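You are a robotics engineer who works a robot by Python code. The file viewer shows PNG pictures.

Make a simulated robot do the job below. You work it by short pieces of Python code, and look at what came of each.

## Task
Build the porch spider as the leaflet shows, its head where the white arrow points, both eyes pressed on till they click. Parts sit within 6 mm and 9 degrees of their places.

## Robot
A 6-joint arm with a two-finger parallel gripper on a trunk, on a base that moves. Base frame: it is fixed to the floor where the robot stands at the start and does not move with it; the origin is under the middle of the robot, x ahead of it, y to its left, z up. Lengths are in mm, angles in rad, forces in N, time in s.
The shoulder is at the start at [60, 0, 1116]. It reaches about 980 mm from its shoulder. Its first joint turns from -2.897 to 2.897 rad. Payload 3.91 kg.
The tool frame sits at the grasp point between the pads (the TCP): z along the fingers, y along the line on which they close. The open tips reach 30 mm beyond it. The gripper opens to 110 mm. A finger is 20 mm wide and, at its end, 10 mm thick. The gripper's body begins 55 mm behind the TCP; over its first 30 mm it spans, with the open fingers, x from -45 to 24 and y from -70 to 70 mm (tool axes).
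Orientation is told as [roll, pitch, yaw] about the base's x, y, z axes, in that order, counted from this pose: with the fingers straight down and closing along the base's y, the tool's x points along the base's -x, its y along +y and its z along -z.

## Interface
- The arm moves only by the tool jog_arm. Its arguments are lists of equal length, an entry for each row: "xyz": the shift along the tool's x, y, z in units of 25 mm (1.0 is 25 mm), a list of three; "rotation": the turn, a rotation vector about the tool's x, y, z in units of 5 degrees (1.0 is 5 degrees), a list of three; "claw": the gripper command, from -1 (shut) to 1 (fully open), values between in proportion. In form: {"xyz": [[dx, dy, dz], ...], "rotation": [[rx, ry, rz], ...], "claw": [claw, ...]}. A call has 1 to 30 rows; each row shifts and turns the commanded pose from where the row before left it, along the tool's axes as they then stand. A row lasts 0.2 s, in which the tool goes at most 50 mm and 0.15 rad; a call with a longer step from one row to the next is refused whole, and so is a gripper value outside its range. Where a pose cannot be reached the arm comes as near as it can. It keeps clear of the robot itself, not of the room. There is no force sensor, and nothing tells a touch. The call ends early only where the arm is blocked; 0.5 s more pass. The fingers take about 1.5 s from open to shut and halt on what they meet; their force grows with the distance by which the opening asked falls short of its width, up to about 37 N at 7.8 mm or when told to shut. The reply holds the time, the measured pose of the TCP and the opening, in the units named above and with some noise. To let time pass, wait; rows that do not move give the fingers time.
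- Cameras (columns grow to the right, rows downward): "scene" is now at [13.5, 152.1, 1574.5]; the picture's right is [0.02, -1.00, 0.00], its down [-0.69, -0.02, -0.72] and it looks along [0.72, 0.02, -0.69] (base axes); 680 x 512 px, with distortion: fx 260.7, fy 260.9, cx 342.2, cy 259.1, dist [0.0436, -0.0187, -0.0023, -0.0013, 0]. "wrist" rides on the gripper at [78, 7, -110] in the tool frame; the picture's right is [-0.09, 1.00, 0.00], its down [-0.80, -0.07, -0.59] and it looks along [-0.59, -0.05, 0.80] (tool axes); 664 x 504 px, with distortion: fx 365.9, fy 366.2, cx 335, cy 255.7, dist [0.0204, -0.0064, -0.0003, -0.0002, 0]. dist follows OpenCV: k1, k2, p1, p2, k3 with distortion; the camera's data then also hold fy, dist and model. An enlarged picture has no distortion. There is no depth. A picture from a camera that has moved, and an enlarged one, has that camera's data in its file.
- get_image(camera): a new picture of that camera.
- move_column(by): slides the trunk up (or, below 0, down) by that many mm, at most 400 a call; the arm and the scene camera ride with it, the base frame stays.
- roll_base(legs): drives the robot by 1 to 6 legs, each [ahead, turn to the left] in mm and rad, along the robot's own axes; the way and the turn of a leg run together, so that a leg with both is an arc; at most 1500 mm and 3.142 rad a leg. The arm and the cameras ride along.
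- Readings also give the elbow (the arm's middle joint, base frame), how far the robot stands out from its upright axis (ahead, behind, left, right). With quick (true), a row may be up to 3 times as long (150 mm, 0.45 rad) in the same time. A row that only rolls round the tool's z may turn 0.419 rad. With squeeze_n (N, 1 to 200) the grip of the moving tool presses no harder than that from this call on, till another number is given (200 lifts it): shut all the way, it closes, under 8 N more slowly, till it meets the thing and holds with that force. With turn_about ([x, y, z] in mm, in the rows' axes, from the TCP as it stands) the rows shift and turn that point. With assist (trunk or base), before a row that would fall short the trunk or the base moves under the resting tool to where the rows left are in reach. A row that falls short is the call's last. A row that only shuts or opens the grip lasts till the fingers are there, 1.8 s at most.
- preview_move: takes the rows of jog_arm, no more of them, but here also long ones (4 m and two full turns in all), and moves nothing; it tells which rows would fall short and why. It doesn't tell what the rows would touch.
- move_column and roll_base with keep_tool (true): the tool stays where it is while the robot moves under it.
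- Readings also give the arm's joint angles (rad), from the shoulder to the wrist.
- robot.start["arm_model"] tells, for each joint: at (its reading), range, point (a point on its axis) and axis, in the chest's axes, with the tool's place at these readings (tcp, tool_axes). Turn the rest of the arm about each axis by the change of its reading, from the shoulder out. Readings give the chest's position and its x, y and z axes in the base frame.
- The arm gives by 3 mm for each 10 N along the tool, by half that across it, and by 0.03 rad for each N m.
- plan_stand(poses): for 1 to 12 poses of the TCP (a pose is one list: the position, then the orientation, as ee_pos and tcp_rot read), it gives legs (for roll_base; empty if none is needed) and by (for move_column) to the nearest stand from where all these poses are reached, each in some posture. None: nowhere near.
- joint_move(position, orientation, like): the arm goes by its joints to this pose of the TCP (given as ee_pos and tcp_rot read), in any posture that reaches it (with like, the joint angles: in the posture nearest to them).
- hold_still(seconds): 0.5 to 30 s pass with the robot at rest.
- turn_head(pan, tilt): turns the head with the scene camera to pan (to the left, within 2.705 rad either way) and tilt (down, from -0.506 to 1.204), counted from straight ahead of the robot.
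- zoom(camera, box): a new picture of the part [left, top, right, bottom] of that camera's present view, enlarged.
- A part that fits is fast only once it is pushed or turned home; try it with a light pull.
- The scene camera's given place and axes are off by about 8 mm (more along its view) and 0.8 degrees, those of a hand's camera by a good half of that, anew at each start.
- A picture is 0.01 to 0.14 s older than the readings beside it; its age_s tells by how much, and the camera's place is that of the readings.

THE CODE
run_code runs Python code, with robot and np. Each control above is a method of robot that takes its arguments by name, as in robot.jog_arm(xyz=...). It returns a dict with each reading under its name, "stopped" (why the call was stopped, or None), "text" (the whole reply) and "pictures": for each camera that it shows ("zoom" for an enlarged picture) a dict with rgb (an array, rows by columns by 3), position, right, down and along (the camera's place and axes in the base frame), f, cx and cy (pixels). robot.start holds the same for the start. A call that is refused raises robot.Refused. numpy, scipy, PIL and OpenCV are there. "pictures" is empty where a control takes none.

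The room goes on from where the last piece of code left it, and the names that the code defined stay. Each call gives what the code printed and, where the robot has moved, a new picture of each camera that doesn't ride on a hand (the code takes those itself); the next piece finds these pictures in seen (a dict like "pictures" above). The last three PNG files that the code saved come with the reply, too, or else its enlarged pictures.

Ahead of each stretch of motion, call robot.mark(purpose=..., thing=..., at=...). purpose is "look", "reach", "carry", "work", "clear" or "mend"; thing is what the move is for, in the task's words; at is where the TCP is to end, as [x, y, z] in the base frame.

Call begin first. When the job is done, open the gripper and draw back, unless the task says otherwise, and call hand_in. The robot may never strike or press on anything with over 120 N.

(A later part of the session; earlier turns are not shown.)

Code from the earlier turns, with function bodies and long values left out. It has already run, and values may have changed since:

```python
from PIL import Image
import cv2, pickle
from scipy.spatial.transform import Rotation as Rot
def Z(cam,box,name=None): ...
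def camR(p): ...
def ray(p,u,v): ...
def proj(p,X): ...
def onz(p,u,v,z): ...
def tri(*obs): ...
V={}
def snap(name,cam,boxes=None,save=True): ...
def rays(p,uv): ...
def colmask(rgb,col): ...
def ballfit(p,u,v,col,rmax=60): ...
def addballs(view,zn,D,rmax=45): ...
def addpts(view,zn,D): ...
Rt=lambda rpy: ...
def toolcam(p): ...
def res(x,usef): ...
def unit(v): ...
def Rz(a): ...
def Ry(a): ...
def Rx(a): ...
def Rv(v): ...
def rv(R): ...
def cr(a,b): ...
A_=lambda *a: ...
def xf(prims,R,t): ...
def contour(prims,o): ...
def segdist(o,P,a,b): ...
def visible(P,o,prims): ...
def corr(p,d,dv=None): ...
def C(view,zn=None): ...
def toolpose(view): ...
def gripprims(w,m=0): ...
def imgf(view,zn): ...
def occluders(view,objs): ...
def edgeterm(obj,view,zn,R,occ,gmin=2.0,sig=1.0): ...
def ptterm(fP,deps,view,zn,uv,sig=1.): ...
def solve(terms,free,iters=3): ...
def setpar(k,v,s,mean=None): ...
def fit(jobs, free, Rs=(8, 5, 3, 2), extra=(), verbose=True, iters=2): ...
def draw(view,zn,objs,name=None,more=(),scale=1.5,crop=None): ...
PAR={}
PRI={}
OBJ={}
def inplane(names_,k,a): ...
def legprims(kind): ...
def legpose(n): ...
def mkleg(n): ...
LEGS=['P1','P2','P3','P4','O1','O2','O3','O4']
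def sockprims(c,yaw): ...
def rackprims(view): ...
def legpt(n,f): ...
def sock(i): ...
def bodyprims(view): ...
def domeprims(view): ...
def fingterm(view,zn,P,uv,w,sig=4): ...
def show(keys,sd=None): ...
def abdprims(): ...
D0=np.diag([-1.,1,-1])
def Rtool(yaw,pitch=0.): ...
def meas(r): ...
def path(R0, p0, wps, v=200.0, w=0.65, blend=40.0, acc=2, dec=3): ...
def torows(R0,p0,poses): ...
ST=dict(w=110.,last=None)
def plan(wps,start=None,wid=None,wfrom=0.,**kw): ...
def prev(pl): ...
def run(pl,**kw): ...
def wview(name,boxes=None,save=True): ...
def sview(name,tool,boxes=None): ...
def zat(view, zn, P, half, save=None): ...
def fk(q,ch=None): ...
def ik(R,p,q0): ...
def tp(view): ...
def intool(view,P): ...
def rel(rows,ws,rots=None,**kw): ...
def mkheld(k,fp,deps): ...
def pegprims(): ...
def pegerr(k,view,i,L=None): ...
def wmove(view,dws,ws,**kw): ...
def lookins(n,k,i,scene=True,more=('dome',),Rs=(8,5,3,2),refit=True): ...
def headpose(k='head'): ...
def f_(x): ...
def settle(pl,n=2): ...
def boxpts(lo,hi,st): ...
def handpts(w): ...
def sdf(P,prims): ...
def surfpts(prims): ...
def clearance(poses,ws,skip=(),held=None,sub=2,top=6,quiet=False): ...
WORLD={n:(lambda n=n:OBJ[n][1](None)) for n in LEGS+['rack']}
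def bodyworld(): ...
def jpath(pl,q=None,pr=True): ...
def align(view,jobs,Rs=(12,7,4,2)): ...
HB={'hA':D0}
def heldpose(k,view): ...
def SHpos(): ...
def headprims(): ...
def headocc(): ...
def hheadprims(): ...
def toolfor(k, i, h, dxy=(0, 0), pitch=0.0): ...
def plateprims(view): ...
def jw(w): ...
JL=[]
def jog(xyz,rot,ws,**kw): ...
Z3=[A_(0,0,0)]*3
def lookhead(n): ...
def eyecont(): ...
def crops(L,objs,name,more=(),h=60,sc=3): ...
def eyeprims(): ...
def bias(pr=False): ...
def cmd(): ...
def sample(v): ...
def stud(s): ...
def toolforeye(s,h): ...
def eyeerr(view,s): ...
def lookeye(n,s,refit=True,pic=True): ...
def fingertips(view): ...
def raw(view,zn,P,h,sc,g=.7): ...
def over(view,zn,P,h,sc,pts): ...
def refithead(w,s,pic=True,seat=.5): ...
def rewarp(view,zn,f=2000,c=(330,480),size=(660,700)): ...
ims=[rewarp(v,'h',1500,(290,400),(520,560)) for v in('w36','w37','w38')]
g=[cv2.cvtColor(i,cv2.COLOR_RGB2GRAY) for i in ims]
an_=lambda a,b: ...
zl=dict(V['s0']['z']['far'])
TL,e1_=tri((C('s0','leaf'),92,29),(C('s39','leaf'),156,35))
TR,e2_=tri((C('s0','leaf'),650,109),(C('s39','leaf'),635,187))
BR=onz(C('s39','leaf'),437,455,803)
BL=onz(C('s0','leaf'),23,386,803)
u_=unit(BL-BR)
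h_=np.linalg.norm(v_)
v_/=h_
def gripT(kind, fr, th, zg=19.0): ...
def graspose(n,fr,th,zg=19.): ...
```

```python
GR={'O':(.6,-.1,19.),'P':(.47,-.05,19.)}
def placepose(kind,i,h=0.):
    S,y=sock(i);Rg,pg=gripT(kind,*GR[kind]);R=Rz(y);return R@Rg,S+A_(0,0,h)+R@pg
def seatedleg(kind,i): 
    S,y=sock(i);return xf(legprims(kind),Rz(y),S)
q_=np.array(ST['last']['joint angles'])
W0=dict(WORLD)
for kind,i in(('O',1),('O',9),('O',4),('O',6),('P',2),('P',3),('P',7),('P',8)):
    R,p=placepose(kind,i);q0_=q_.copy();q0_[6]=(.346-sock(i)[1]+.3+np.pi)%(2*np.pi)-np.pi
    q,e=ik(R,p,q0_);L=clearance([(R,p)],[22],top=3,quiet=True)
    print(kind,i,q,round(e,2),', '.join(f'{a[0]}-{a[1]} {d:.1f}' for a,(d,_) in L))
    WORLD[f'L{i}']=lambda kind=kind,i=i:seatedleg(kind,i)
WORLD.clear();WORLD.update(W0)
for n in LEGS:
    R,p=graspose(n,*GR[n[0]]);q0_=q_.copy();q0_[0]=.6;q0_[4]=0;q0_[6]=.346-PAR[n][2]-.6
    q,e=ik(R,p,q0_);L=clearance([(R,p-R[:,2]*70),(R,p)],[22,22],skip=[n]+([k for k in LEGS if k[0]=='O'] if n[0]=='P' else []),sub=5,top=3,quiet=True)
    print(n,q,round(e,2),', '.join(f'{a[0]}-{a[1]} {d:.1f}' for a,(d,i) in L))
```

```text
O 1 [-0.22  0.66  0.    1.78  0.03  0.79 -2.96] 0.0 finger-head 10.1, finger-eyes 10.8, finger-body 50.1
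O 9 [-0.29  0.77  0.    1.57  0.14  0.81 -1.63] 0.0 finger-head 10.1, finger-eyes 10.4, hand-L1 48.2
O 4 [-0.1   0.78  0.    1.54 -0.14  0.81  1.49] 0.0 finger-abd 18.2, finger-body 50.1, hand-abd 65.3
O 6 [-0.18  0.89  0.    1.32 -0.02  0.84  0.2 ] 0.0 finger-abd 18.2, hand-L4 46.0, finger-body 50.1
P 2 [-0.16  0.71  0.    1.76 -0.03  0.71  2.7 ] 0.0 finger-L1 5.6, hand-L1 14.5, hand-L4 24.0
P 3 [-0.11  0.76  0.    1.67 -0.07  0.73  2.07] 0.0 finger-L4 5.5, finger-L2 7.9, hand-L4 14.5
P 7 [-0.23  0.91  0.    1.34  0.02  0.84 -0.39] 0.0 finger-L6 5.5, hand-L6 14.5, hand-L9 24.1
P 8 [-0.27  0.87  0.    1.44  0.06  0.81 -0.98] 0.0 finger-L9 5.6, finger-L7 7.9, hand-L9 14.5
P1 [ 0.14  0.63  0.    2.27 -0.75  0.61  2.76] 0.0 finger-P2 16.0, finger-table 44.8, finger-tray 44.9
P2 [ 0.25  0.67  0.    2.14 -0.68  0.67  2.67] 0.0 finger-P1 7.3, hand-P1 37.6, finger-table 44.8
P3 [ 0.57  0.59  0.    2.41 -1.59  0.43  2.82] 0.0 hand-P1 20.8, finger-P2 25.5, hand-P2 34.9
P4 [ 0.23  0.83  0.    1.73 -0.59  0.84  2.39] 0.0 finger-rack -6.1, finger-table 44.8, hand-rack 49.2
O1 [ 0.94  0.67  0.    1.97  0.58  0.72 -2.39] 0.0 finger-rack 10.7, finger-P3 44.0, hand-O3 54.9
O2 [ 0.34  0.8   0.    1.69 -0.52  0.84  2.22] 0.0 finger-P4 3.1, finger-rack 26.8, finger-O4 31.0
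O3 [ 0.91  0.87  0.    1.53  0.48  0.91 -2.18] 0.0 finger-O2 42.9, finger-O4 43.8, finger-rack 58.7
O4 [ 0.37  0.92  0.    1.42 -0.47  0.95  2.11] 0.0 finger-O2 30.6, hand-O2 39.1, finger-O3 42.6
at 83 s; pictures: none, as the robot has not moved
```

```python
def topre(n,via,wid=24,back=42,v=None,blend=None,go=False,wfrom=.9):
    Rc,pc=cmd();R,p=graspose(n,*GRN.get(n,GR[n[0]]));z=R[:,2]
    wp=via+[(R,p-z*(back+55)),(R,p-z*back)]
    pl=settle(plan(wp,start=(Rc,pc),wid=wid,wfrom=wfrom,v=v or [170]+[235]*len(via)+[130][:1],blend=blend or [40]+[70]*(len(via)-1)+[35]),3) if False else \
       settle(plan(wp,start=(Rc,pc),wid=wid,wfrom=wfrom,v=[160]+[235]*len(via)+[120],blend=[35]+[70]*(len(via)-1)+[35]),3)
    Q=jpath(pl);clearance(pl['poses'],pl['ws']);print(len(pl['xyz']),'rows')
    return pl
GRN={}
Rc,pc=cmd();R,p=graspose('O1',*GR['O'])
pl=topre('O1',[(Rc,pc+A_(0,0,85)),(Rtool(1.3,-.25),A_(655,-120,1030))])
_=prev(pl)
```

```text
q min [-0.32  0.27  0.    1.82 -0.07  0.62 -2.34] max [ 0.99  0.66  0.    2.19  0.52  0.88 -0.54] max step [0.13 0.09 0.   0.1  0.06 0.06 0.17] end [ 0.97  0.6   0.    1.95  0.52  0.8  -2.34]
clear: finger-eyes 5.5@0, finger-head 6.8@0, finger-O1 10.3@18, finger-body 43.0@0, finger-rack 44.2@18, finger-P3 53.1@18
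22 rows
22 rows: every row is in reach
at 83 s; pictures: scene
```

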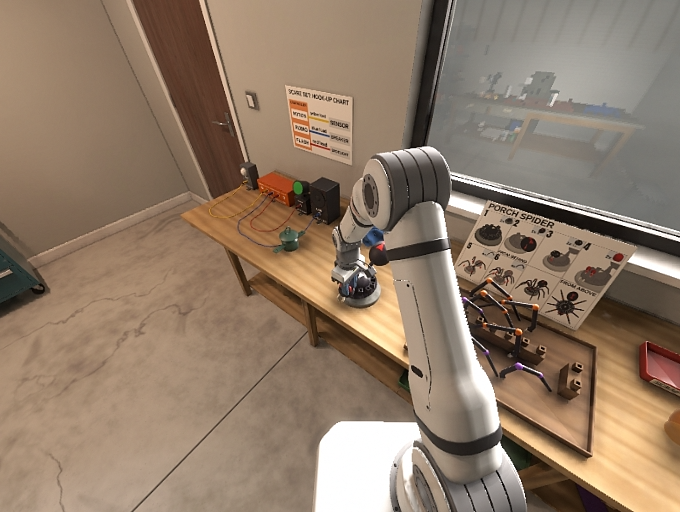

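```python
robot.mark(purpose='reach',thing='first orange leg',at=graspose('O1',*GR['O'])[1].tolist())
r=run(pl);print(pl['poses'][-1][1])
TRAY=list(LEGS)
def lookleg(w,n,pic=True):
    wview(w,save=False);R,t=legpose(n);sh=PAR['sh'+n[0]]
    K=t+R@A_(sh[0],0,sh[1]);zat(w,'peg',t+R@A_(0,0,-5),18);zat(w,'leg',[t+R@A_(0,0,-17),K,t+R@A_(sh[2],0,sh[3])],15)
    obs=TRAY+['rack']
    fit([(w,None,obs,[])],['dv_'+w],Rs=(7,4,2),verbose=False)
    fit([(w,None,obs,[]),(w,'leg',obs,[]),(w,'peg',[n],[k for k in obs if k!=n])],['dv_'+w],Rs=(5,3,2))
    PRI[n]=(PAR[n].copy(),A_(.5,.5,.005))
    o=PAR[n].copy();fit([(w,'leg',[n],obs),(w,'peg',[n],obs),(w,None,[n],obs)],[n],Rs=(4,2),verbose=False)
    Rg,pg=graspose(n,*GRN.get(n,GR[n[0]]));Rt_,pt_=toolpose(w)
    print('dv',PAR['dv_'+w][:3],'leg moved',(PAR[n]-o)*[1,1,1e3],'to go (tool axes)',(pg-pt_)@Rt_,'turn',np.degrees(rv(Rt_.T@Rg)))
    if pic: draw(w,None,obs,'d1.png',scale=1.5,crop=[60,0,604,360])
lookleg('w40','O1');sample('w40')
sview('s40','w40');V['s40']['z']['body']=Z('scene',[318,250,402,313],'d2.png')
```

```text
t 87.7 pos [661.7, -171.5, 949.1] rot [-0.001, -0.389, 1.31] w 24.0 q [0.97, 0.595, 0.0, 1.958, 0.513, 0.805, -2.339] chest z 1115.8
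[ 663.14 -171.8   948.  ]
w40/None: n977 med0.41; w40/leg: n597 med0.48; w40/peg: n36 med0.88
dv [-0.75 -0.19  0.08] leg moved [-0.08  0.02 -1.24] to go (tool axes) [ 0.83 -0.71 43.49] turn [ 0.17 -0.02  0.33]
at 88 s; pictures: scene, d1.png, d2.png
```

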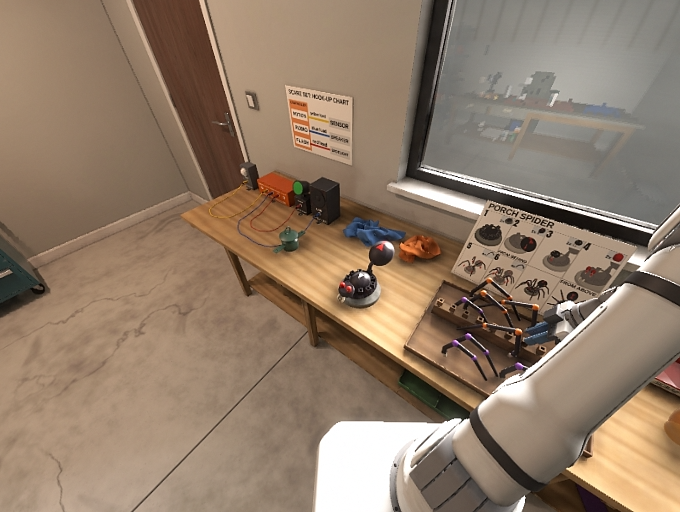

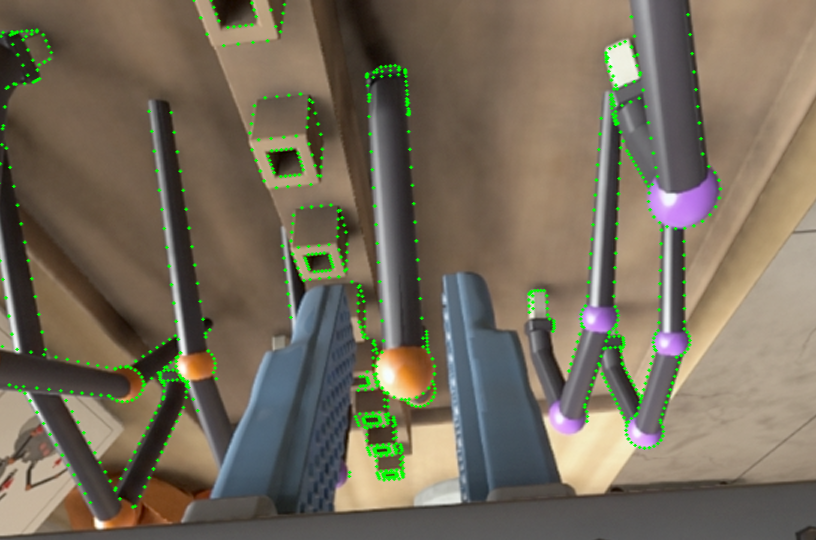

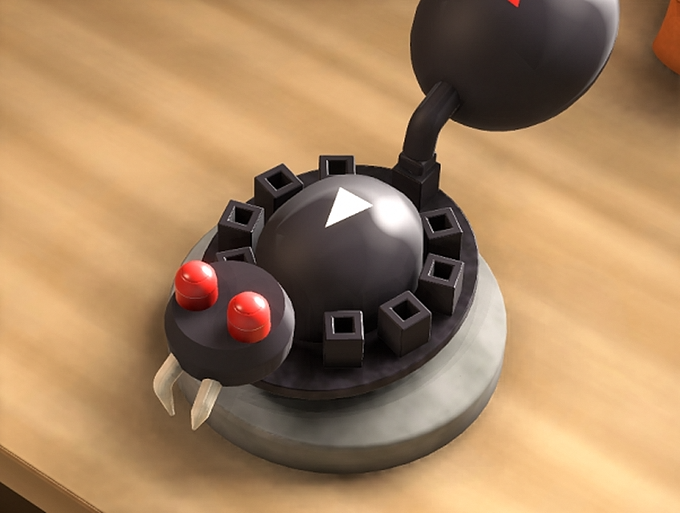

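```python
def goin(n,w,wid=21,dy=0.):
    Rg,pg=graspose(n,*GRN.get(n,GR[n[0]]));pg=pg+Rg[:,1]*dy;z=Rg[:,2]
    pl=settle(plan([(Rg,pg-z*26),(Rg,pg)],start=toolpose(w),wid=wid,v=65,blend=6),2)
    return run(pl)
r=goin('O1','w40')
lookleg('w41','O1')
```

```text
t 89.4 pos [666.3, -158.5, 906.7] rot [0.0, -0.389, 1.302] w 21.2 q [0.942, 0.672, 0.0, 1.976, 0.579, 0.714, -2.386] chest z 1115.8
w41/None: n681 med0.46; w41/leg: n497 med0.51; w41/peg: n35 med0.61
dv [-0.27 -0.17  0.49] leg moved [-0.05  0.02 -0.85] to go (tool axes) [-1.45  0.05  0.08] turn [-0.02 -0.04 -0.08]
at 89 s; pictures: scene, d1.png
```

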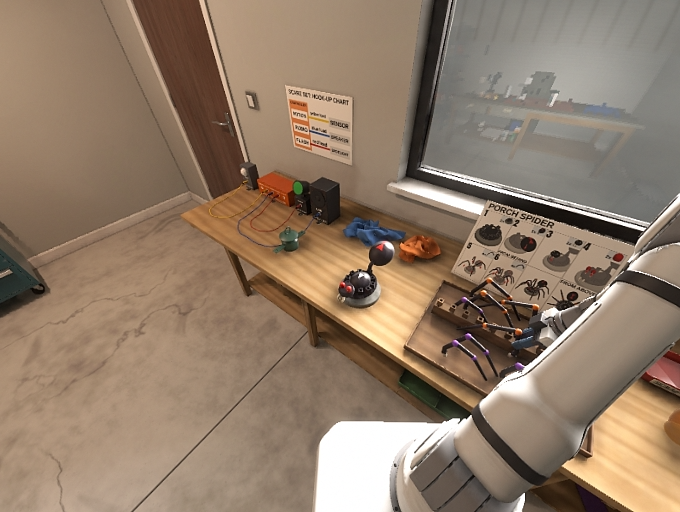

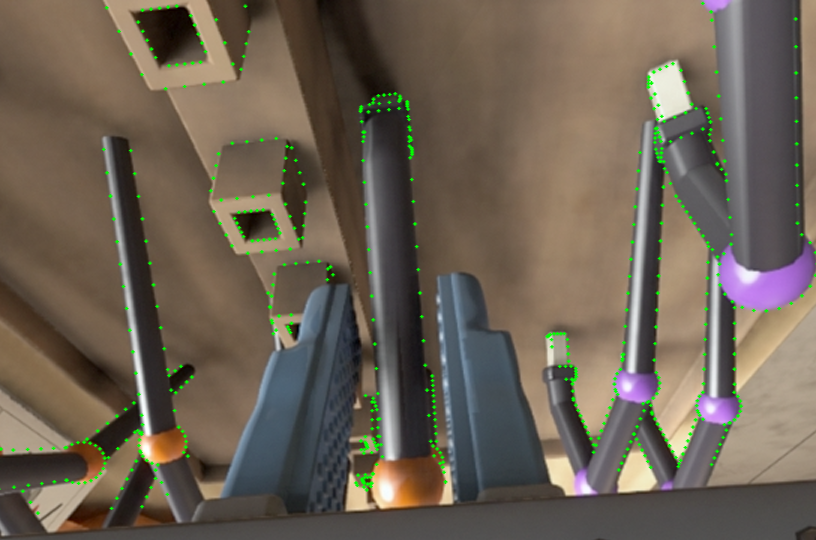

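```python
def closeleg(n,w,wnew,corr_=(0,0,0)):
    rows=([list(corr_),[0,0,0]] if np.any(corr_) else [])+[[0,0,0],[0,0,0]]
    rel(rows,[ST['w']]*(len(rows)-2)+[0,0])
    kind=n[0];TRAY.remove(n);WORLD.pop(n)
    wview(wnew,save=False);R,t=legpose(n);sh=PAR['sh'+kind];K=t+R@A_(sh[0],0,sh[1])
    zat(wnew,'peg',t+R@A_(0,0,-5),16);zat(wnew,'leg',[t+R@A_(0,0,-17),K],12)
    fit([(wnew,None,TRAY+['rack'],[n])],['dv_'+wnew],Rs=(7,4,2),verbose=False)
    Rt_,pt_=toolpose(wnew);k='h'+n;HB[k]=Rt_.T@R
    setpar(k,[*((t-pt_)@Rt_),0,0,0],[.6,.8,.6,.02,.012,.02]);mkheld(k,lambda:legprims(kind),['LS','sh'+kind])
    h0=PAR[k].copy()
    sd=fit([(wnew,'leg',[k],[]),(wnew,'peg',[k],[])],[k],Rs=(8,5,3,2))
    print('in hand',PAR[k][:3],'shift',(PAR[k]-h0)[:3],'turn',np.degrees(PAR[k][3:]),'sd',sd[k]*[1,1,1,57,57,57])
    a=draw(wnew,'leg',[k],scale=1,crop=[200,0,470,504]);b=draw(wnew,'peg',[k],scale=1,crop=[130,0,530,504])
    Image.fromarray(np.hstack([a,b])).save('d1.png');return k
k=closeleg('O1','w41','w42')
```

```text
t 90.4 pos [666.4, -158.5, 906.6] rot [0.0, -0.389, 1.302] w 10.5 q [0.942, 0.672, 0.0, 1.976, 0.579, 0.714, -2.388] chest z 1115.8
w42/leg: n56 med0.61; w42/peg: n40 med0.52
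in hand [36.11  0.11 75.05] shift [-0.02  0.09 -0.16] turn [-0.13 -0.47  0.09] sd [0.09 0.04 0.47 0.18 0.21 0.37]
at 90 s; pictures: scene, d1.png
```

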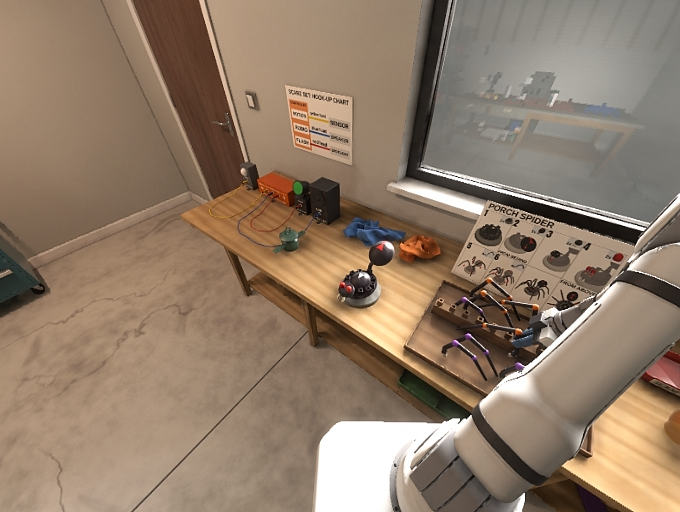

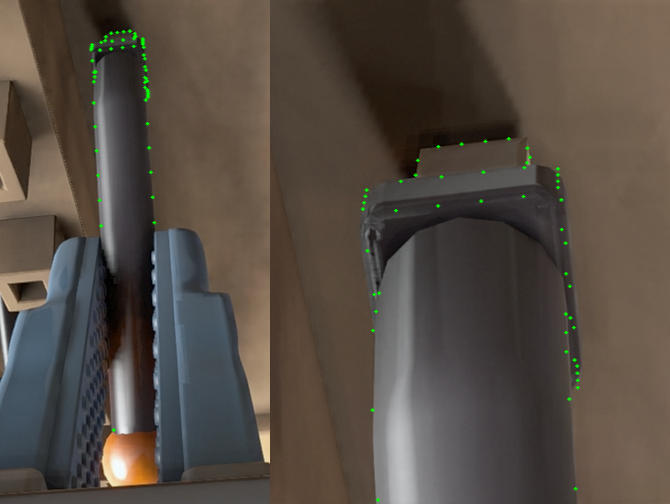

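```python
def slerp(Ra,Rb,t): return Ra@Rv(rv(Ra.T@Rb)*t)
def heldpts(k,kind):
    h=PAR[k];return surfpts(xf(legprims(kind),Rv(h[3:])@HB[k],h[:3]))
def ypr(R): e=Rot.from_matrix(R@D0).as_euler('xyz');return e
def mix(Ra,Rb,t,dyaw):
    a,b=ypr(Ra),ypr(Rb);b=b.copy();b[2]=a[2]+dyaw;return Rt(a+(b-a)*t)
def carry(k,kind,i,dyaw_sign,lift=135,hover=9,top=95,zmid=None,mid=None,t1=.06,t3=.97):
    Rc,pc=cmd();Rb,pb=toolfor(k,i,hover)
    dy=(ypr(Rb)[2]-ypr(Rc)[2])%(2*np.pi)
    if dyaw_sign<0: dy-=2*np.pi
    p1=pc+A_(0,0,lift);p3=pb+A_(0,0,top)
    pm=(p1+p3)/2 if mid is None else A_(*mid,0);pm[2]=zmid or max(p1[2],p3[2])+15
    wp=[(Rc,pc+A_(0,0,lift*.62)),(mix(Rc,Rb,t1,dy),p1),(mix(Rc,Rb,.5,dy),pm),(mix(Rc,Rb,t3,dy),p3),(Rb,pb+A_(0,0,top*.45)),(Rb,pb)]
    pl=plan(wp,start=(Rc,pc),v=[170,200,235,235,170,110],w=.72,blend=[10,35,80,35,10])
    pl=settle(pl,min(3,max(0,30-len(pl['xyz']))) if len(pl['xyz'])<=30 else 3)
    Q=jpath(pl);clearance(pl['poses'],pl['ws'],held=heldpts(k,kind),top=7);print(len(pl['xyz']),'rows; dyaw',round(dy,2))
    return pl
pl=carry(k,'O',1,+1);_=prev(pl)
```

```text
q min [-0.22  0.31  0.    1.73  0.03  0.71 -2.96] max [ 0.94  0.67  0.    1.98  0.58  1.05 -2.26] max step [0.09 0.06 0.   0.05 0.06 0.08 0.07] end [-0.22  0.62  0.    1.78  0.03  0.83 -2.96]
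clear: held-body 7.0@23, held-rack 8.9@0, held-table 11.5@0, held-head 17.3@23, finger-rack 20.2@0, held-eyes 32.8@22, finger-eyes 33.9@23
27 rows; dyaw 2.2
27 rows: every row is in reach
at 90 s; pictures: scene
```

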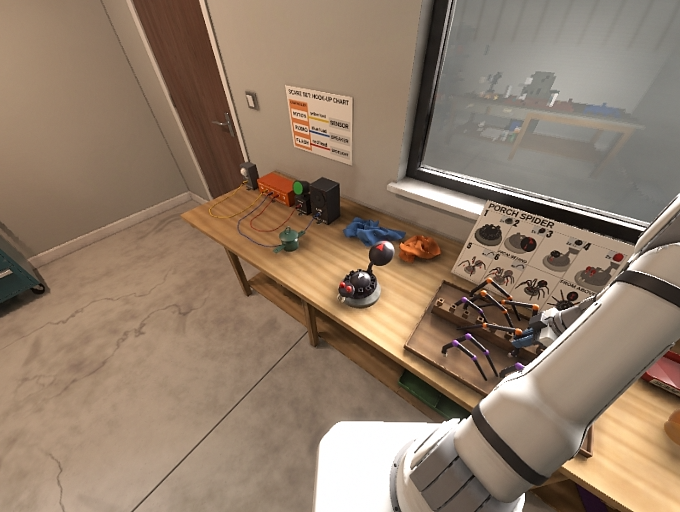

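```python
robot.mark(purpose='carry',thing='first orange leg',at=toolfor(k,1,-17)[1].tolist())
r=run(pl);print(pl['poses'][-1][1])
OBJ['eye2on']=(['head','shE'],lambda view:xf(eyeprims(),stud(1)[0],stud(1)[1]))
OBJ['abdon']=([],lambda view:WORLD['abd']())
BOC=['dome','body','plateocc','headocc','eyeon','eye2on','abdon']
def lookpeg(n,k,i,refit=True,scene=True,pic=True):
    w='w'+n;s='s'+n
    wview(w,save=False);S,_=sock(i);Ro,t=heldpose(k,w);sh=PAR['sh'+k[1]]
    zat(w,'a',[S,t],14);zat(w,'b',[sock(j)[0] for j in((i-1)%10,i,(i+1)%10)],18);zat(w,'leg',[t+Ro@A_(0,0,-17),t+Ro@A_(sh[0],0,sh[1])],12)
    o2=BOC+[k]
    fit([(w,None,['body','plate'],o2)],['dv_'+w],Rs=(7,4,2),verbose=False)
    jobs=[(w,None,['body','plate'],o2),(w,'b',['body','plate'],o2),(w,'a',['body'],o2)]
    fit(jobs,['dv_'+w],Rs=(5,3,2),verbose=False)
    free=['dv_'+w]
    if refit: jobs+=[(w,'a',[k],['body']),(w,'leg',[k],['body'])];free+=[k]
    if scene:
        sview(s,w);zat(s,'peg',[S,t],5);zat(s,'leg',[S,t+Ro@A_(sh[0],0,sh[1]),t+Ro@A_(sh[4],0,sh[5])],15)
        if scene==2:
            fit([(s,'peg',['body'],o2)],['dv_'+s],Rs=(3,2),verbose=False)
            jobs+=[(s,'peg',['body',k],o2),(s,'leg',[k],o2)];free+=['dv_'+s]
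    fit(jobs,free,Rs=(4,3,2))
    print('tool',tp(w),'hand',PAR[k][:3],np.degrees(PAR[k][3:]),'\npeg err',*pegerr(k,w,i),'over',(toolpose(w)[1]-cmd()[1]))
    if not pic: return
    def cr_(view,zn,h,sc):
        u,v=proj(C(view,zn),S+A_(0,0,4))[0];u=int(np.clip(u,h,664-h));v=int(np.clip(v,h*1.2,504-h*1.2))
        return cv2.resize(draw(view,zn,[k,'body'],more=BOC,scale=sc,crop=[u-h,v-h*1.2,u+h,v+h*1.2]),(420,504))
    ims=[cr_(w,'a',160,1.3125)]+([cr_(s,'peg',70,3)] if scene else [])
    Image.fromarray(np.hstack(ims)).save('d1.png')
lookpeg('43',k,1);sample('w43')
_=draw('s43','leg',[k,'body'],'d2.png',more=BOC,scale=1.2)
```

```text
t 95.9 pos [682.9, 322.7, 969.6] rot [-0.007, -0.09, -2.788] w 10.5 q [-0.215, 0.611, 0.0, 1.789, 0.033, 0.829, -2.964] chest z 1115.8
[683.92 322.47 969.93]
w43/None: n122 med0.53; w43/b: n113 med0.81; w43/a: n76 med0.52; w43/leg: n57 med0.40
tool [  682.21   321.93   968.6     -6.26   -91.97 -2787.13] hand [36.18  0.17 74.89] [-0.31 -0.6  -0.16] 
peg err [ 1.86 -0.29  7.79] [-0.07 -0.19  0.12] over [-1.72 -0.54 -1.33]
at 96 s; pictures: scene, d1.png, d2.png
```

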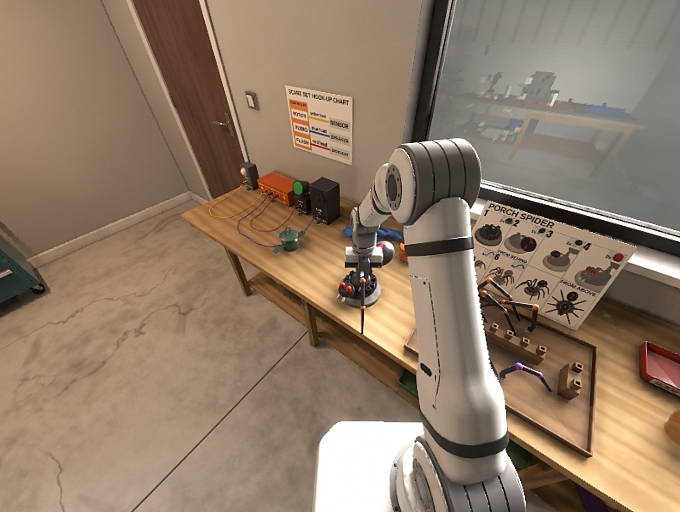

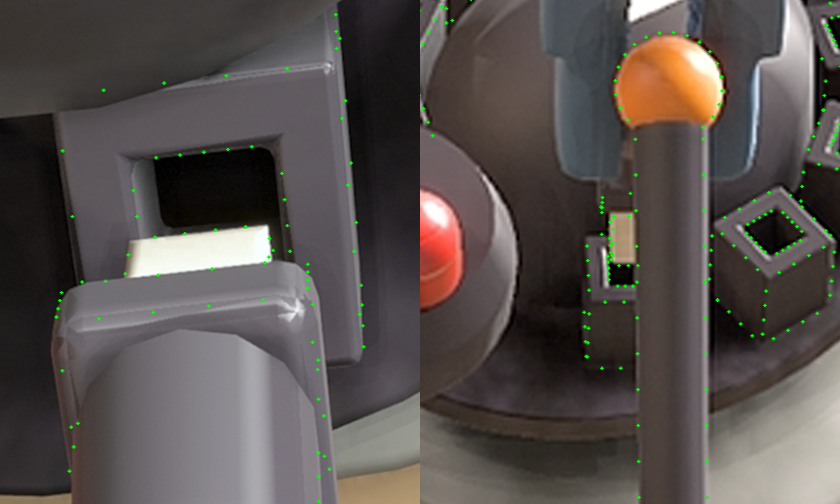

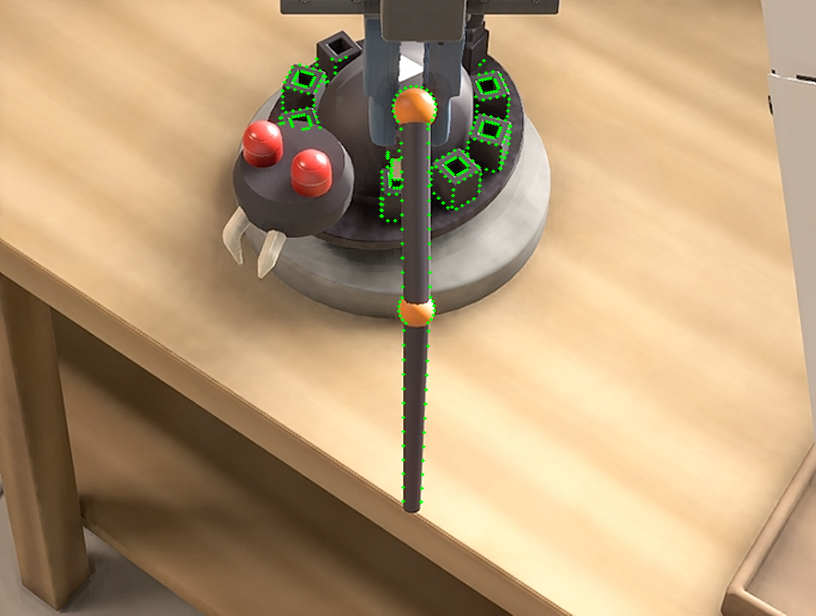

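```python
def step(w,k,i,h,gain=1.0,turn=False):
    e,a=pegerr(k,w,i);Rs=Rz(sock(i)[1]);d=Rs@A_(-e[0]*gain,-e[1]*gain,0);dz=h-e[2]
    if turn:
        pl=settle(plan([toolfor(k,i,h)],start=toolpose(w),v=25),3);return run(pl)
    rows=[d*.7+A_(0,0,dz*.5),d*.3+A_(0,0,dz*.5)] if abs(dz)>2.5 else [d+A_(0,0,dz)]
    return wmove(w,rows+Z3,0)
r=step('w43',k,1,1.8)
lookpeg('44',k,1,scene=2)
```

```text
t 97.0 pos [685.8, 321.7, 964.3] rot [-0.007, -0.09, -2.788] w 10.5 q [-0.213, 0.625, 0.0, 1.785, 0.033, 0.82, -2.965] chest z 1115.8
w44/None: n127 med0.57; w44/b: n113 med0.47; w44/a: n74 med0.61; w44/leg: n56 med0.48; s44/peg: n342 med0.25; s44/leg: n104 med0.32
tool [  684.83   321.86   963.62    -6.85   -91.59 -2788.91] hand [36.11  0.12 75.53] [-0.33  0.02 -0.18] 
peg err [-0.67  0.64  2.2 ] [-0.08  0.45  0.04] over [-0.79 -0.92 -0.2 ]
at 97 s; pictures: scene, d1.png
```

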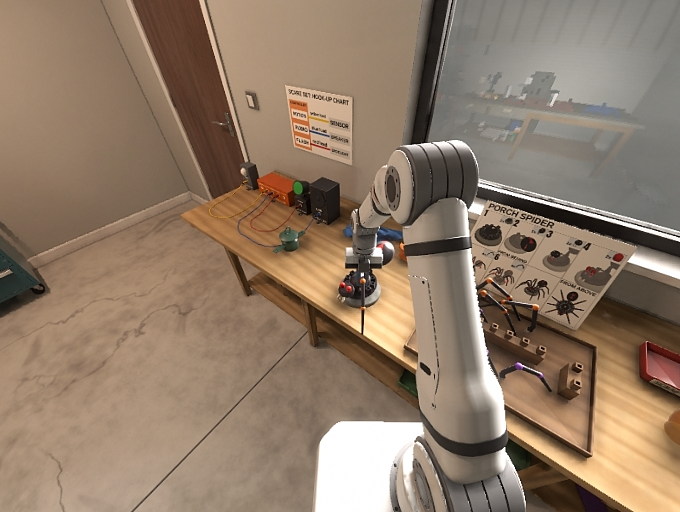

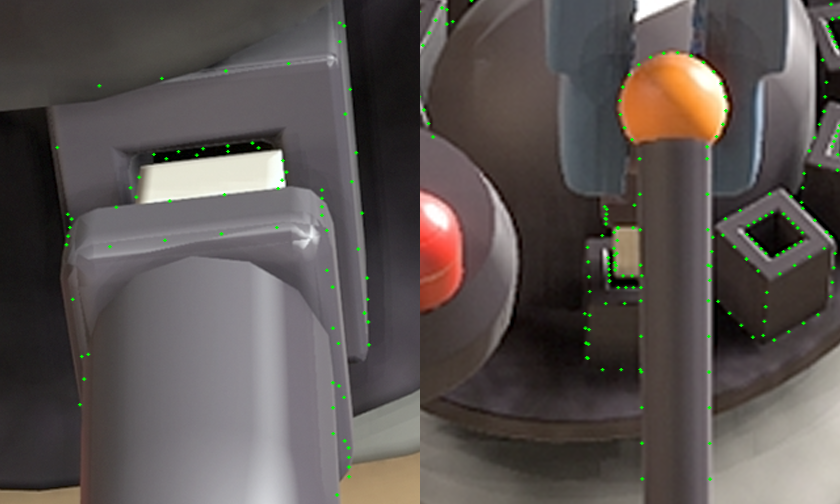

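```python
def seglines(a,b,n): return [('line',a+(b-a)*j/n,a+(b-a)*(j+1)/n) for j in range(n)]
def tiperr(w,k,i,pic=False):
    a,L=PAR['LS'][:2];S,y=sock(i);Rs=Rz(y);o,h,_=PAR['SS']
    setpar('_t',[0,0],.7);setpar('_s',[0,0],.4)
    def tip(view):
        Ro,t=heldpose(k,view);pr=seglines(A_(-a,-a*.8,-L),A_(-a,a*.8,-L),3)
        for s in(-1,1): pr+=seglines(A_(-a+.3,s*(a-.05),-L+.5),A_(-a+.3,s*(a-.05),-L+6),1)
        return xf(pr,Ro,t+Rs@A_(*PAR['_t'],0))
    def hole(view):
        pr=[]
        for r_ in(h,o):
            q=[A_(r_,r_,0),A_(-r_,r_,0),A_(-r_,-r_,0),A_(r_,-r_,0)]
            for j in range(4): pr+=seglines(q[j],q[(j+1)%4],2)
        return xf(pr,Rs,S+Rs@A_(*PAR['_s'],0))
    OBJ['_t']=(['_t'],tip);OBJ['_s']=(['_s'],hole)
    OBJ['_c']=([],lambda view:OBJ[k][1](view)[1:])
    fit([(w,'a',['_t'],['_c'])],['_t'],Rs=(6,4,3),verbose=False)
    fit([(w,'a',['_s'],[k]+BOC[2:]+['dome'])],['_s'],Rs=(4,3),verbose=False)
    e,ang=pegerr(k,w,i);e2=e+A_(*(PAR['_t']-PAR['_s']),0);print('tip fix',PAR['_t'],'hole fix',PAR['_s'],'-> tip err',e2)
    if pic:
        u,v=proj(C(w,'a'),S)[0];draw(w,'a',['_t','_s'],'d1.png',more=['_c'],scale=2.2,crop=[max(u-130,0),max(v-130,0),u+130,v+110])
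    return e2
e=tiperr('w44',k,1,True)
```

```text
tip fix [0.2  0.09] hole fix [-0.05  0.01] -> tip err [-0.42  0.73  2.2 ]
at 97 s; pictures: d1.png
```

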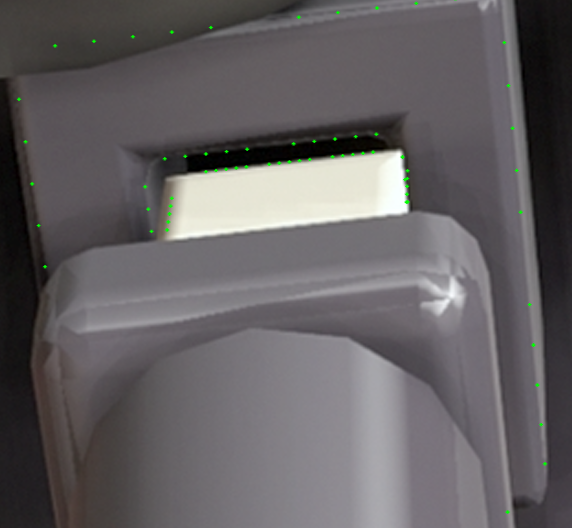

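```python
QQ=np.array([j[2]['joint angles'] for j in JL]+[V[v]['read']['joint angles'] for v in V if 'read' in V[v]])
for j in(0,1,3,4,5,6):
    q=np.unique(QQ[:,j]);st=np.linspace(.0011,.006,400000)
    P=abs(np.exp(2j*np.pi*q[None,:]/st[:,None]).mean(1));i=P.argmax()
    top=[];
    for i in np.argsort(-P):
        if all(abs(st[i]-t)>3e-5 for t,_ in top): top.append((st[i],P[i]))
        if len(top)==3: break
    print(j,len(q),[(round(t,7),round(p,2)) for t,p in top])
```

```text
0 29 [(np.float64(0.0023419), np.float64(0.63)), (np.float64(0.0017452), np.float64(0.63)), (np.float64(0.0019783), np.float64(0.63))]
1 35 [(np.float64(0.0023411), np.float64(0.54)), (np.float64(0.0017457), np.float64(0.54)), (np.float64(0.0056785), np.float64(0.37))]
3 32 [(np.float64(0.0023405), np.float64(0.53)), (np.float64(0.001746), np.float64(0.53)), (np.float64(0.0022199), np.float64(0.4))]
4 29 [(np.float64(0.0023363), np.float64(0.5)), (np.float64(0.0017483), np.float64(0.5)), (np.float64(0.0023033), np.float64(0.46))]
5 37 [(np.float64(0.0023408), np.float64(0.54)), (np.float64(0.0017458), np.float64(0.54)), (np.float64(0.0021951), np.float64(0.34))]
6 36 [(np.float64(0.0017453), np.float64(0.48)), (np.float64(0.0023418), np.float64(0.48)), (np.float64(0.0032701), np.float64(0.47))]
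at 97 s; pictures: none, as the robot has not moved
```

```python
DQ=np.radians(.1)
def qn(v): return np.round(np.array(V[v]['read']['joint angles'])/DQ)
chs=[j[2] for j in JL[-20:]];CH={'chest axes':np.mean([c['chest axes'] for c in chs],0),'chest position':np.mean([c['chest position'] for c in chs],0)}
def cm_of(v):
    t=V[v]['read']['time_s']
    for R,p,r_,_,_ in JL:
        if r_['time_s']==t: return R,p
for a,b,P in[('w5','w6',(2,0,50)),('w6','w8',(2,0,50)),('w8','w9',(2,0,50)),('w16','w17',(-14,0,60)),('w17','w18',(-14,0,60)),('w18','w19',(-14,0,60)),('w24','w25',(0,0,32)),('w25','w26',(0,0,32)),('w35','w36',(0,0,32)),('w21','w22',(0,0,32)),('w40','w41',(36,0,75)),('w41','w42',(36,0,75)),('w43','w44',(35,0,92))]:
    P=A_(*P);f=lambda T:T[1]+T[0]@P
    dv=f(toolpose(b))-f(toolpose(a));df=f(fk(qn(b)*DQ,CH))-f(fk(qn(a)*DQ,CH))
    ca,cb=cm_of(a),cm_of(b)
    print(a,b,'dn',(qn(b)-qn(a)).astype(int),'vision',dv,'vision-fk',dv-df,'vision-cmd',dv-(f(cb)-f(ca)) if ca and cb else None)
print(np.array([c['chest position'] for c in chs]).T)
```

```text
w5 w6 dn [  0  16   0   1   0 -17   1] vision [  0.1   -0.18 -18.49] vision-fk [ 0.09 -0.38 -0.17] vision-cmd None
w6 w8 dn [ 1  0  0  2  0 -2 -1] vision [ 0.49 -0.19 -0.26] vision-fk [0.67 1.14 0.8 ] vision-cmd None
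w8 w9 dn [ 1  5  0  0  2 -5 -3] vision [-0.58 -1.27 -6.97] vision-fk [-0.78 -0.9  -1.41] vision-cmd None
w16 w17 dn [ 15  15   0  -9  25 -26 -34] vision [  2.8  -1.6 -16.5] vision-fk [0.54 0.17 0.9 ] vision-cmd None
w17 w18 dn [-1  1  0  1 -2  0  4] vision [-1.44  0.88 -1.75] vision-fk [-0.38  0.94 -0.55] vision-cmd None
w18 w19 dn [ -1   6   0   1 -12  -3  13] vision [-0.61  0.3  -4.88] vision-fk [ 0.2  -0.22  0.45] vision-cmd [-0.57  0.07 -0.08]
w24 w25 dn [  2  14   0   2  -1 -16   0] vision [  0.84  -1.06 -14.16] vision-fk [-0.34  0.44  0.23] vision-cmd [-0.09 -0.62 -0.53]
w25 w26 dn [-1  4  0  0  0 -5  1] vision [-0.21  0.06 -4.54] vision-fk [-0.01 -1.15 -0.7 ] vision-cmd [-0.61 -0.7  -1.26]
w35 w36 dn [  1  14   0   1  -1 -14   1] vision [  1.74  -0.66 -12.86] vision-fk [1.33 0.12 0.43] vision-cmd [ 0.74 -0.74 -0.38]
w21 w22 dn [  1  46   0 -13   0 -34  -1] vision [  1.6   -1.46 -43.38] vision-fk [ 0.39  0.95 -1.38] vision-cmd [-1.11 -0.97 -0.22]
w40 w41 dn [-16  44   0  10  38 -52 -27] vision [  4.33  13.72 -41.02] vision-fk [-0.14 -0.11  0.51] vision-cmd [-0.41 -1.34 -0.47]
w41 w42 dn [ 0  0  0  0  0  0 -1] vision [-0.01 -0.01 -0.16] vision-fk [-0.08  0.   -0.16] vision-cmd [-0.01 -0.01 -0.16]
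w43 w44 dn [ 1  8  0 -2  0 -5 -1] vision [ 2.65 -0.05 -4.97] vision-fk [1.18 0.17 1.61] vision-cmd [ 0.8  -0.42  1.02]
[[ 186.6  186.1  186.   187.7  187.7  187.2  187.7  187.8  187.7  187.8  187.8  186.7  186.6  186.1  186.5  186.6  186.6  186.6  186.7  186.7]
 [  22.9   22.9   21.9   22.    21.9   21.7   21.8   21.6   21.7   21.9   21.9   22.6   22.    21.6   21.8   21.8   21.8   21.8   21.9   22. ]
 [1115.9 1116.  1115.3 1115.7 1115.7 1115.8 1115.7 1115.7 1115.7 1115.7 1115.7 1116.2 1115.8 1116.  1115.8 1115.8 1115.8 1115.8 1115.8 1115.8]]
at 97 s; pictures: none, as the robot has not moved
```

```python
def nudge(w,i,d): return wmove(w,[Rz(sock(i)[1])@np.array(d,float)]+Z3,0)
r=nudge('w44',1,(.4,-.8,-1.0))
PRI[k]=(PAR[k].copy(),A_(.3,.3,.3,.006,.006,.006))
lookpeg('45',k,1,scene=0,pic=False);e=tiperr('w45',k,1,True)
```

```text
t 97.9 pos [682.9, 322.7, 961.2] rot [-0.007, -0.09, -2.788] w 10.5 q [-0.215, 0.627, 0.0, 1.787, 0.033, 0.815, -2.964] chest z 1115.8
w45/None: n123 med0.61; w45/b: n110 med0.69; w45/a: n68 med0.82; w45/leg: n54 med0.35
tool [  683.64   322.63   962.56    -6.19   -92.12 -2786.79] hand [36.14  0.13 75.46] [-0.34  0.05 -0.19] 
peg err [ 0.18 -0.48  1.19] [-0.03  0.45  0.17] over [-1.32 -0.76 -0.26]
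tip fix [0.22 0.08] hole fix [ 0.06 -0.01] -> tip err [ 0.35 -0.39  1.19]
at 98 s; pictures: scene, d1.png
```

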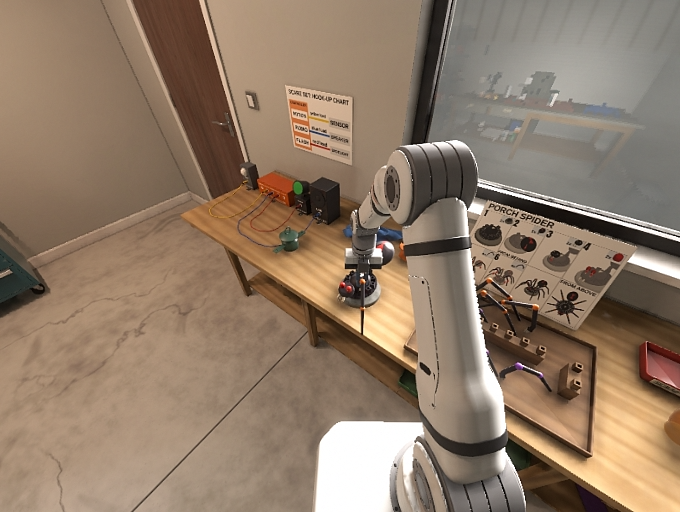

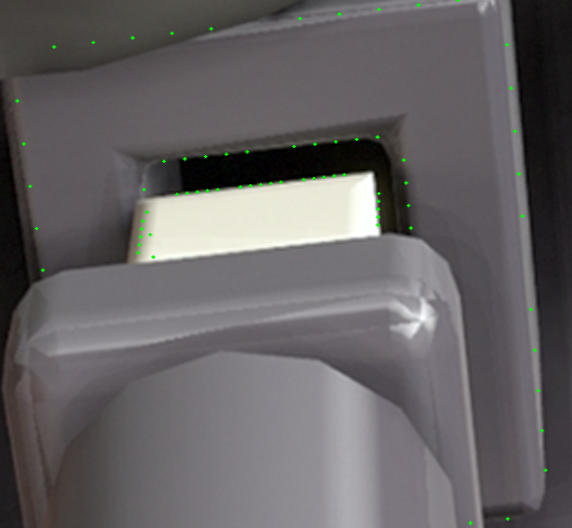

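```python
r=wmove('w45',[Rz(sock(1)[1])@A_(-.25,.3,-1.8),A_(0,0,-2.2)]+Z3[:2],0)
lookpeg('46',k,1,scene=0,pic=True)
```

```text
t 98.9 pos [682.6, 322.1, 958.2] rot [0.001, -0.091, -2.788] w 10.5 q [-0.216, 0.634, 0.0, 1.785, 0.026, 0.812, -2.957] chest z 1115.9
w46/None: n122 med0.40; w46/b: n111 med0.67; w46/a: n66 med0.78; w46/leg: n50 med0.52
tool [  683.67   322.44   958.16    -1.44   -90.82 -2787.09] hand [36.14  0.12 75.44] [-0.34  0.07 -0.25] 
peg err [ 0.08  0.14 -3.15] [0.23 0.54 0.24] over [-1.65 -0.74 -0.66]
at 99 s; pictures: scene, d1.png
```

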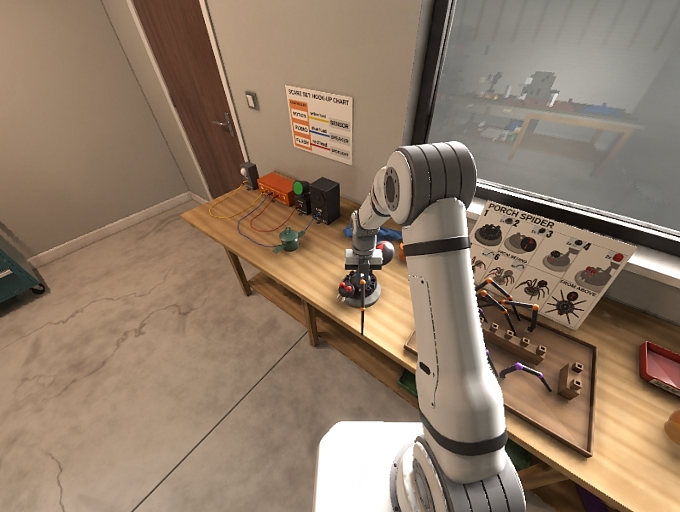

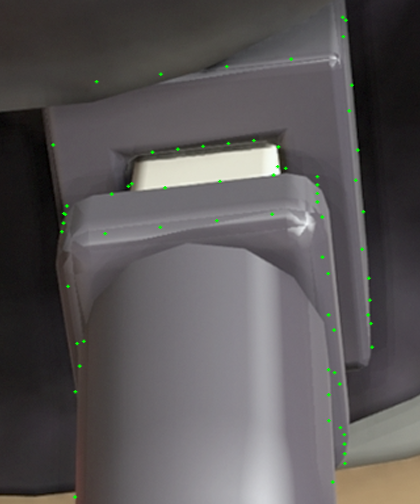

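```python
def home(w,k,i,extra=2.0):
    e,_=pegerr(k,w,i);dz=-16.7-e[2]-extra;Rs=Rz(sock(i)[1])
    return wmove(w,[Rs@A_(-e[0]*.5,-e[1]*.5,dz*.27),A_(0,0,dz*.35),A_(0,0,dz*.25),A_(0,0,dz*.13)]+Z3[:2],0)
r=home('w46',k,1)
lookpeg('47',k,1,scene=1,pic=True)
```

```text
t 100.2 pos [684.4, 322.9, 945.4] rot [0.0, -0.092, -2.787] w 10.5 q [-0.215, 0.66, 0.0, 1.785, 0.028, 0.789, -2.96] chest z 1115.9
w47/None: n120 med0.48; w47/b: n105 med0.77; w47/a: n57 med0.39; w47/leg: n41 med0.67
tool [  684.37   322.54   944.62    -1.64   -95.53 -2786.35] hand [36.14  0.25 75.49] [-0.54 -0.   -0.11] 
peg err [ -0.13   0.45 -16.88] [0.43 0.2  0.17] over [-0.95 -0.74  1.35]
at 100 s; pictures: scene, d1.png
```

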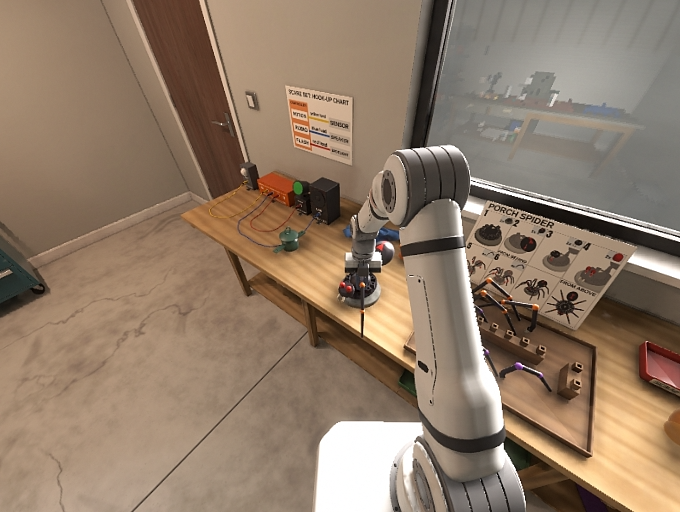

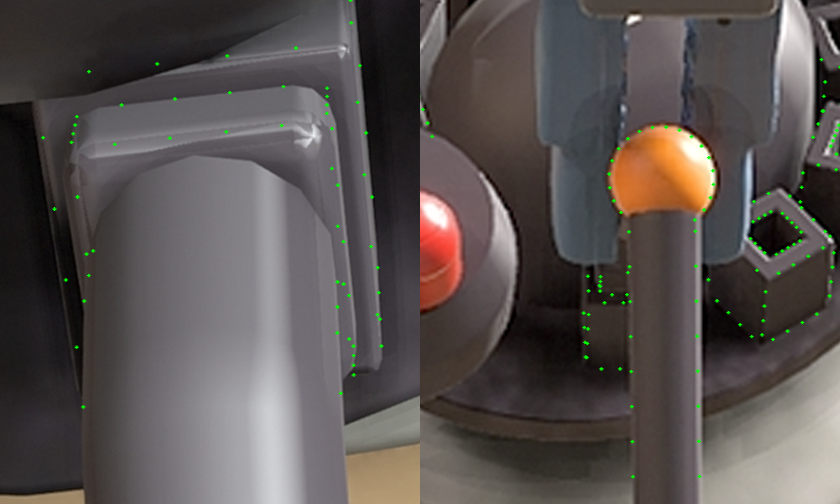

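```python
PLACED={}
def release(w,k,i,wid=22,name='leg'):
    R,p=toolpose(w);robot.mark(purpose='clear',thing=name,at=(p-R[:,2]*70).tolist())
    r=wmove(w,[A_(0,0,1.6),A_(0,0,0)],[0,wid]);kind=k[1];PLACED[i]=kind
    def pr(view=None,kind=kind,i=i):
        S,y=sock(i);return xf(legprims(kind),Rz(y)@Ry(.025),S)
    WORLD[f'L{i}']=pr;OBJ[f'L{i}']=([],pr);BOC.append(f'L{i}');return r
def backto(n,dyaw_sign,up=78,zmid=1050,mid=None,**kw):
    Rc,pc=cmd();R,p=graspose(n,*GRN.get(n,GR[n[0]]))
    dy=(ypr(R)[2]-ypr(Rc)[2])%(2*np.pi)
    if dyaw_sign<0: dy-=2*np.pi
    p1=pc-Rc[:,2]*up;p3=p-R[:,2]*97;pm=(p1+p3)/2 if mid is None else A_(*mid,0);pm[2]=zmid
    back=kw.pop('back',42);wid=kw.pop('wid',24)
    wp=[(Rc,pc-Rc[:,2]*up*.6),(mix(Rc,R,.05,dy),p1),(mix(Rc,R,.55,dy),pm),(R,p-R[:,2]*(back+50)),(R,p-R[:,2]*back)]
    pl=plan(wp,start=(Rc,pc),wid=wid,wfrom=2,v=[150,190,235,235,120],w=.72,blend=[10,30,80,30])
    pl=settle(pl,min(3,max(0,30-len(pl['xyz']))) if len(pl['xyz'])<=30 else 3)
    Q=jpath(pl);clearance(pl['poses'],pl['ws']);print(len(pl['xyz']),'rows; dyaw',round(dy,2));return pl
r=release('w47',k,1,name='first orange leg')
pl=backto('O3',-1)
```

```text
t 100.9 pos [685.7, 321.5, 945.5] rot [-0.002, -0.093, -2.788] w 21.9 q [-0.213, 0.66, 0.0, 1.787, 0.028, 0.787, -2.962] chest z 1115.8
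q min [-0.22  0.46  0.    1.49  0.03  0.79 -2.96] max [ 0.96  0.81  0.    1.84  0.45  1.07 -2.14] max step [0.09 0.05 0.   0.07 0.03 0.08 0.08] end [ 0.94  0.81  0.    1.52  0.45  0.99 -2.16]
clear: finger-L1 4.7@0, finger-O3 10.3@21, finger-eyes 15.5@0, finger-head 18.4@0, hand-L1 50.9@0, finger-body 57.1@0
25 rows; dyaw -2.22
at 101 s; pictures: scene
```

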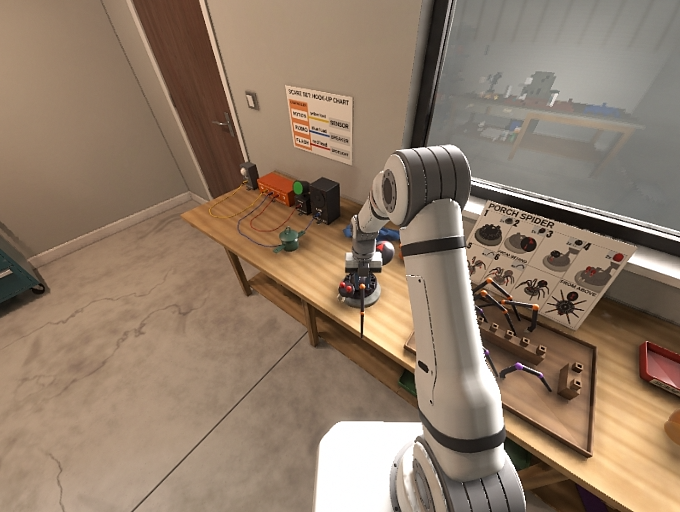

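```python
robot.mark(purpose='reach',thing='second orange leg',at=graspose('O3',*GR['O'])[1].tolist())
r=run(pl);print(pl['poses'][-1][1])
lookleg('w48','O3');sample('w48')
sview('s48','w48');V['s48']['z']['body']=Z('scene',[290,232,440,345]);_=draw('s48','body',['L1'],'d2.png',more=BOC,scale=1.1)
```

```text
t 106.0 pos [771.7, -227.5, 948.2] rot [0.003, -0.386, 1.278] w 23.8 q [0.939, 0.812, 0.0, 1.51, 0.443, 0.991, -2.152] chest z 1115.8
[ 772.02 -226.43  948.  ]
w48/None: n744 med0.45; w48/leg: n404 med0.46; w48/peg: n39 med0.67
dv [-0.01  0.43  1.17] leg moved [-0.04 -0.01 -2.61] to go (tool axes) [ 0.64  0.92 43.2 ] turn [ 0.36 -0.07  0.33]
at 106 s; pictures: scene, d1.png, d2.png
```

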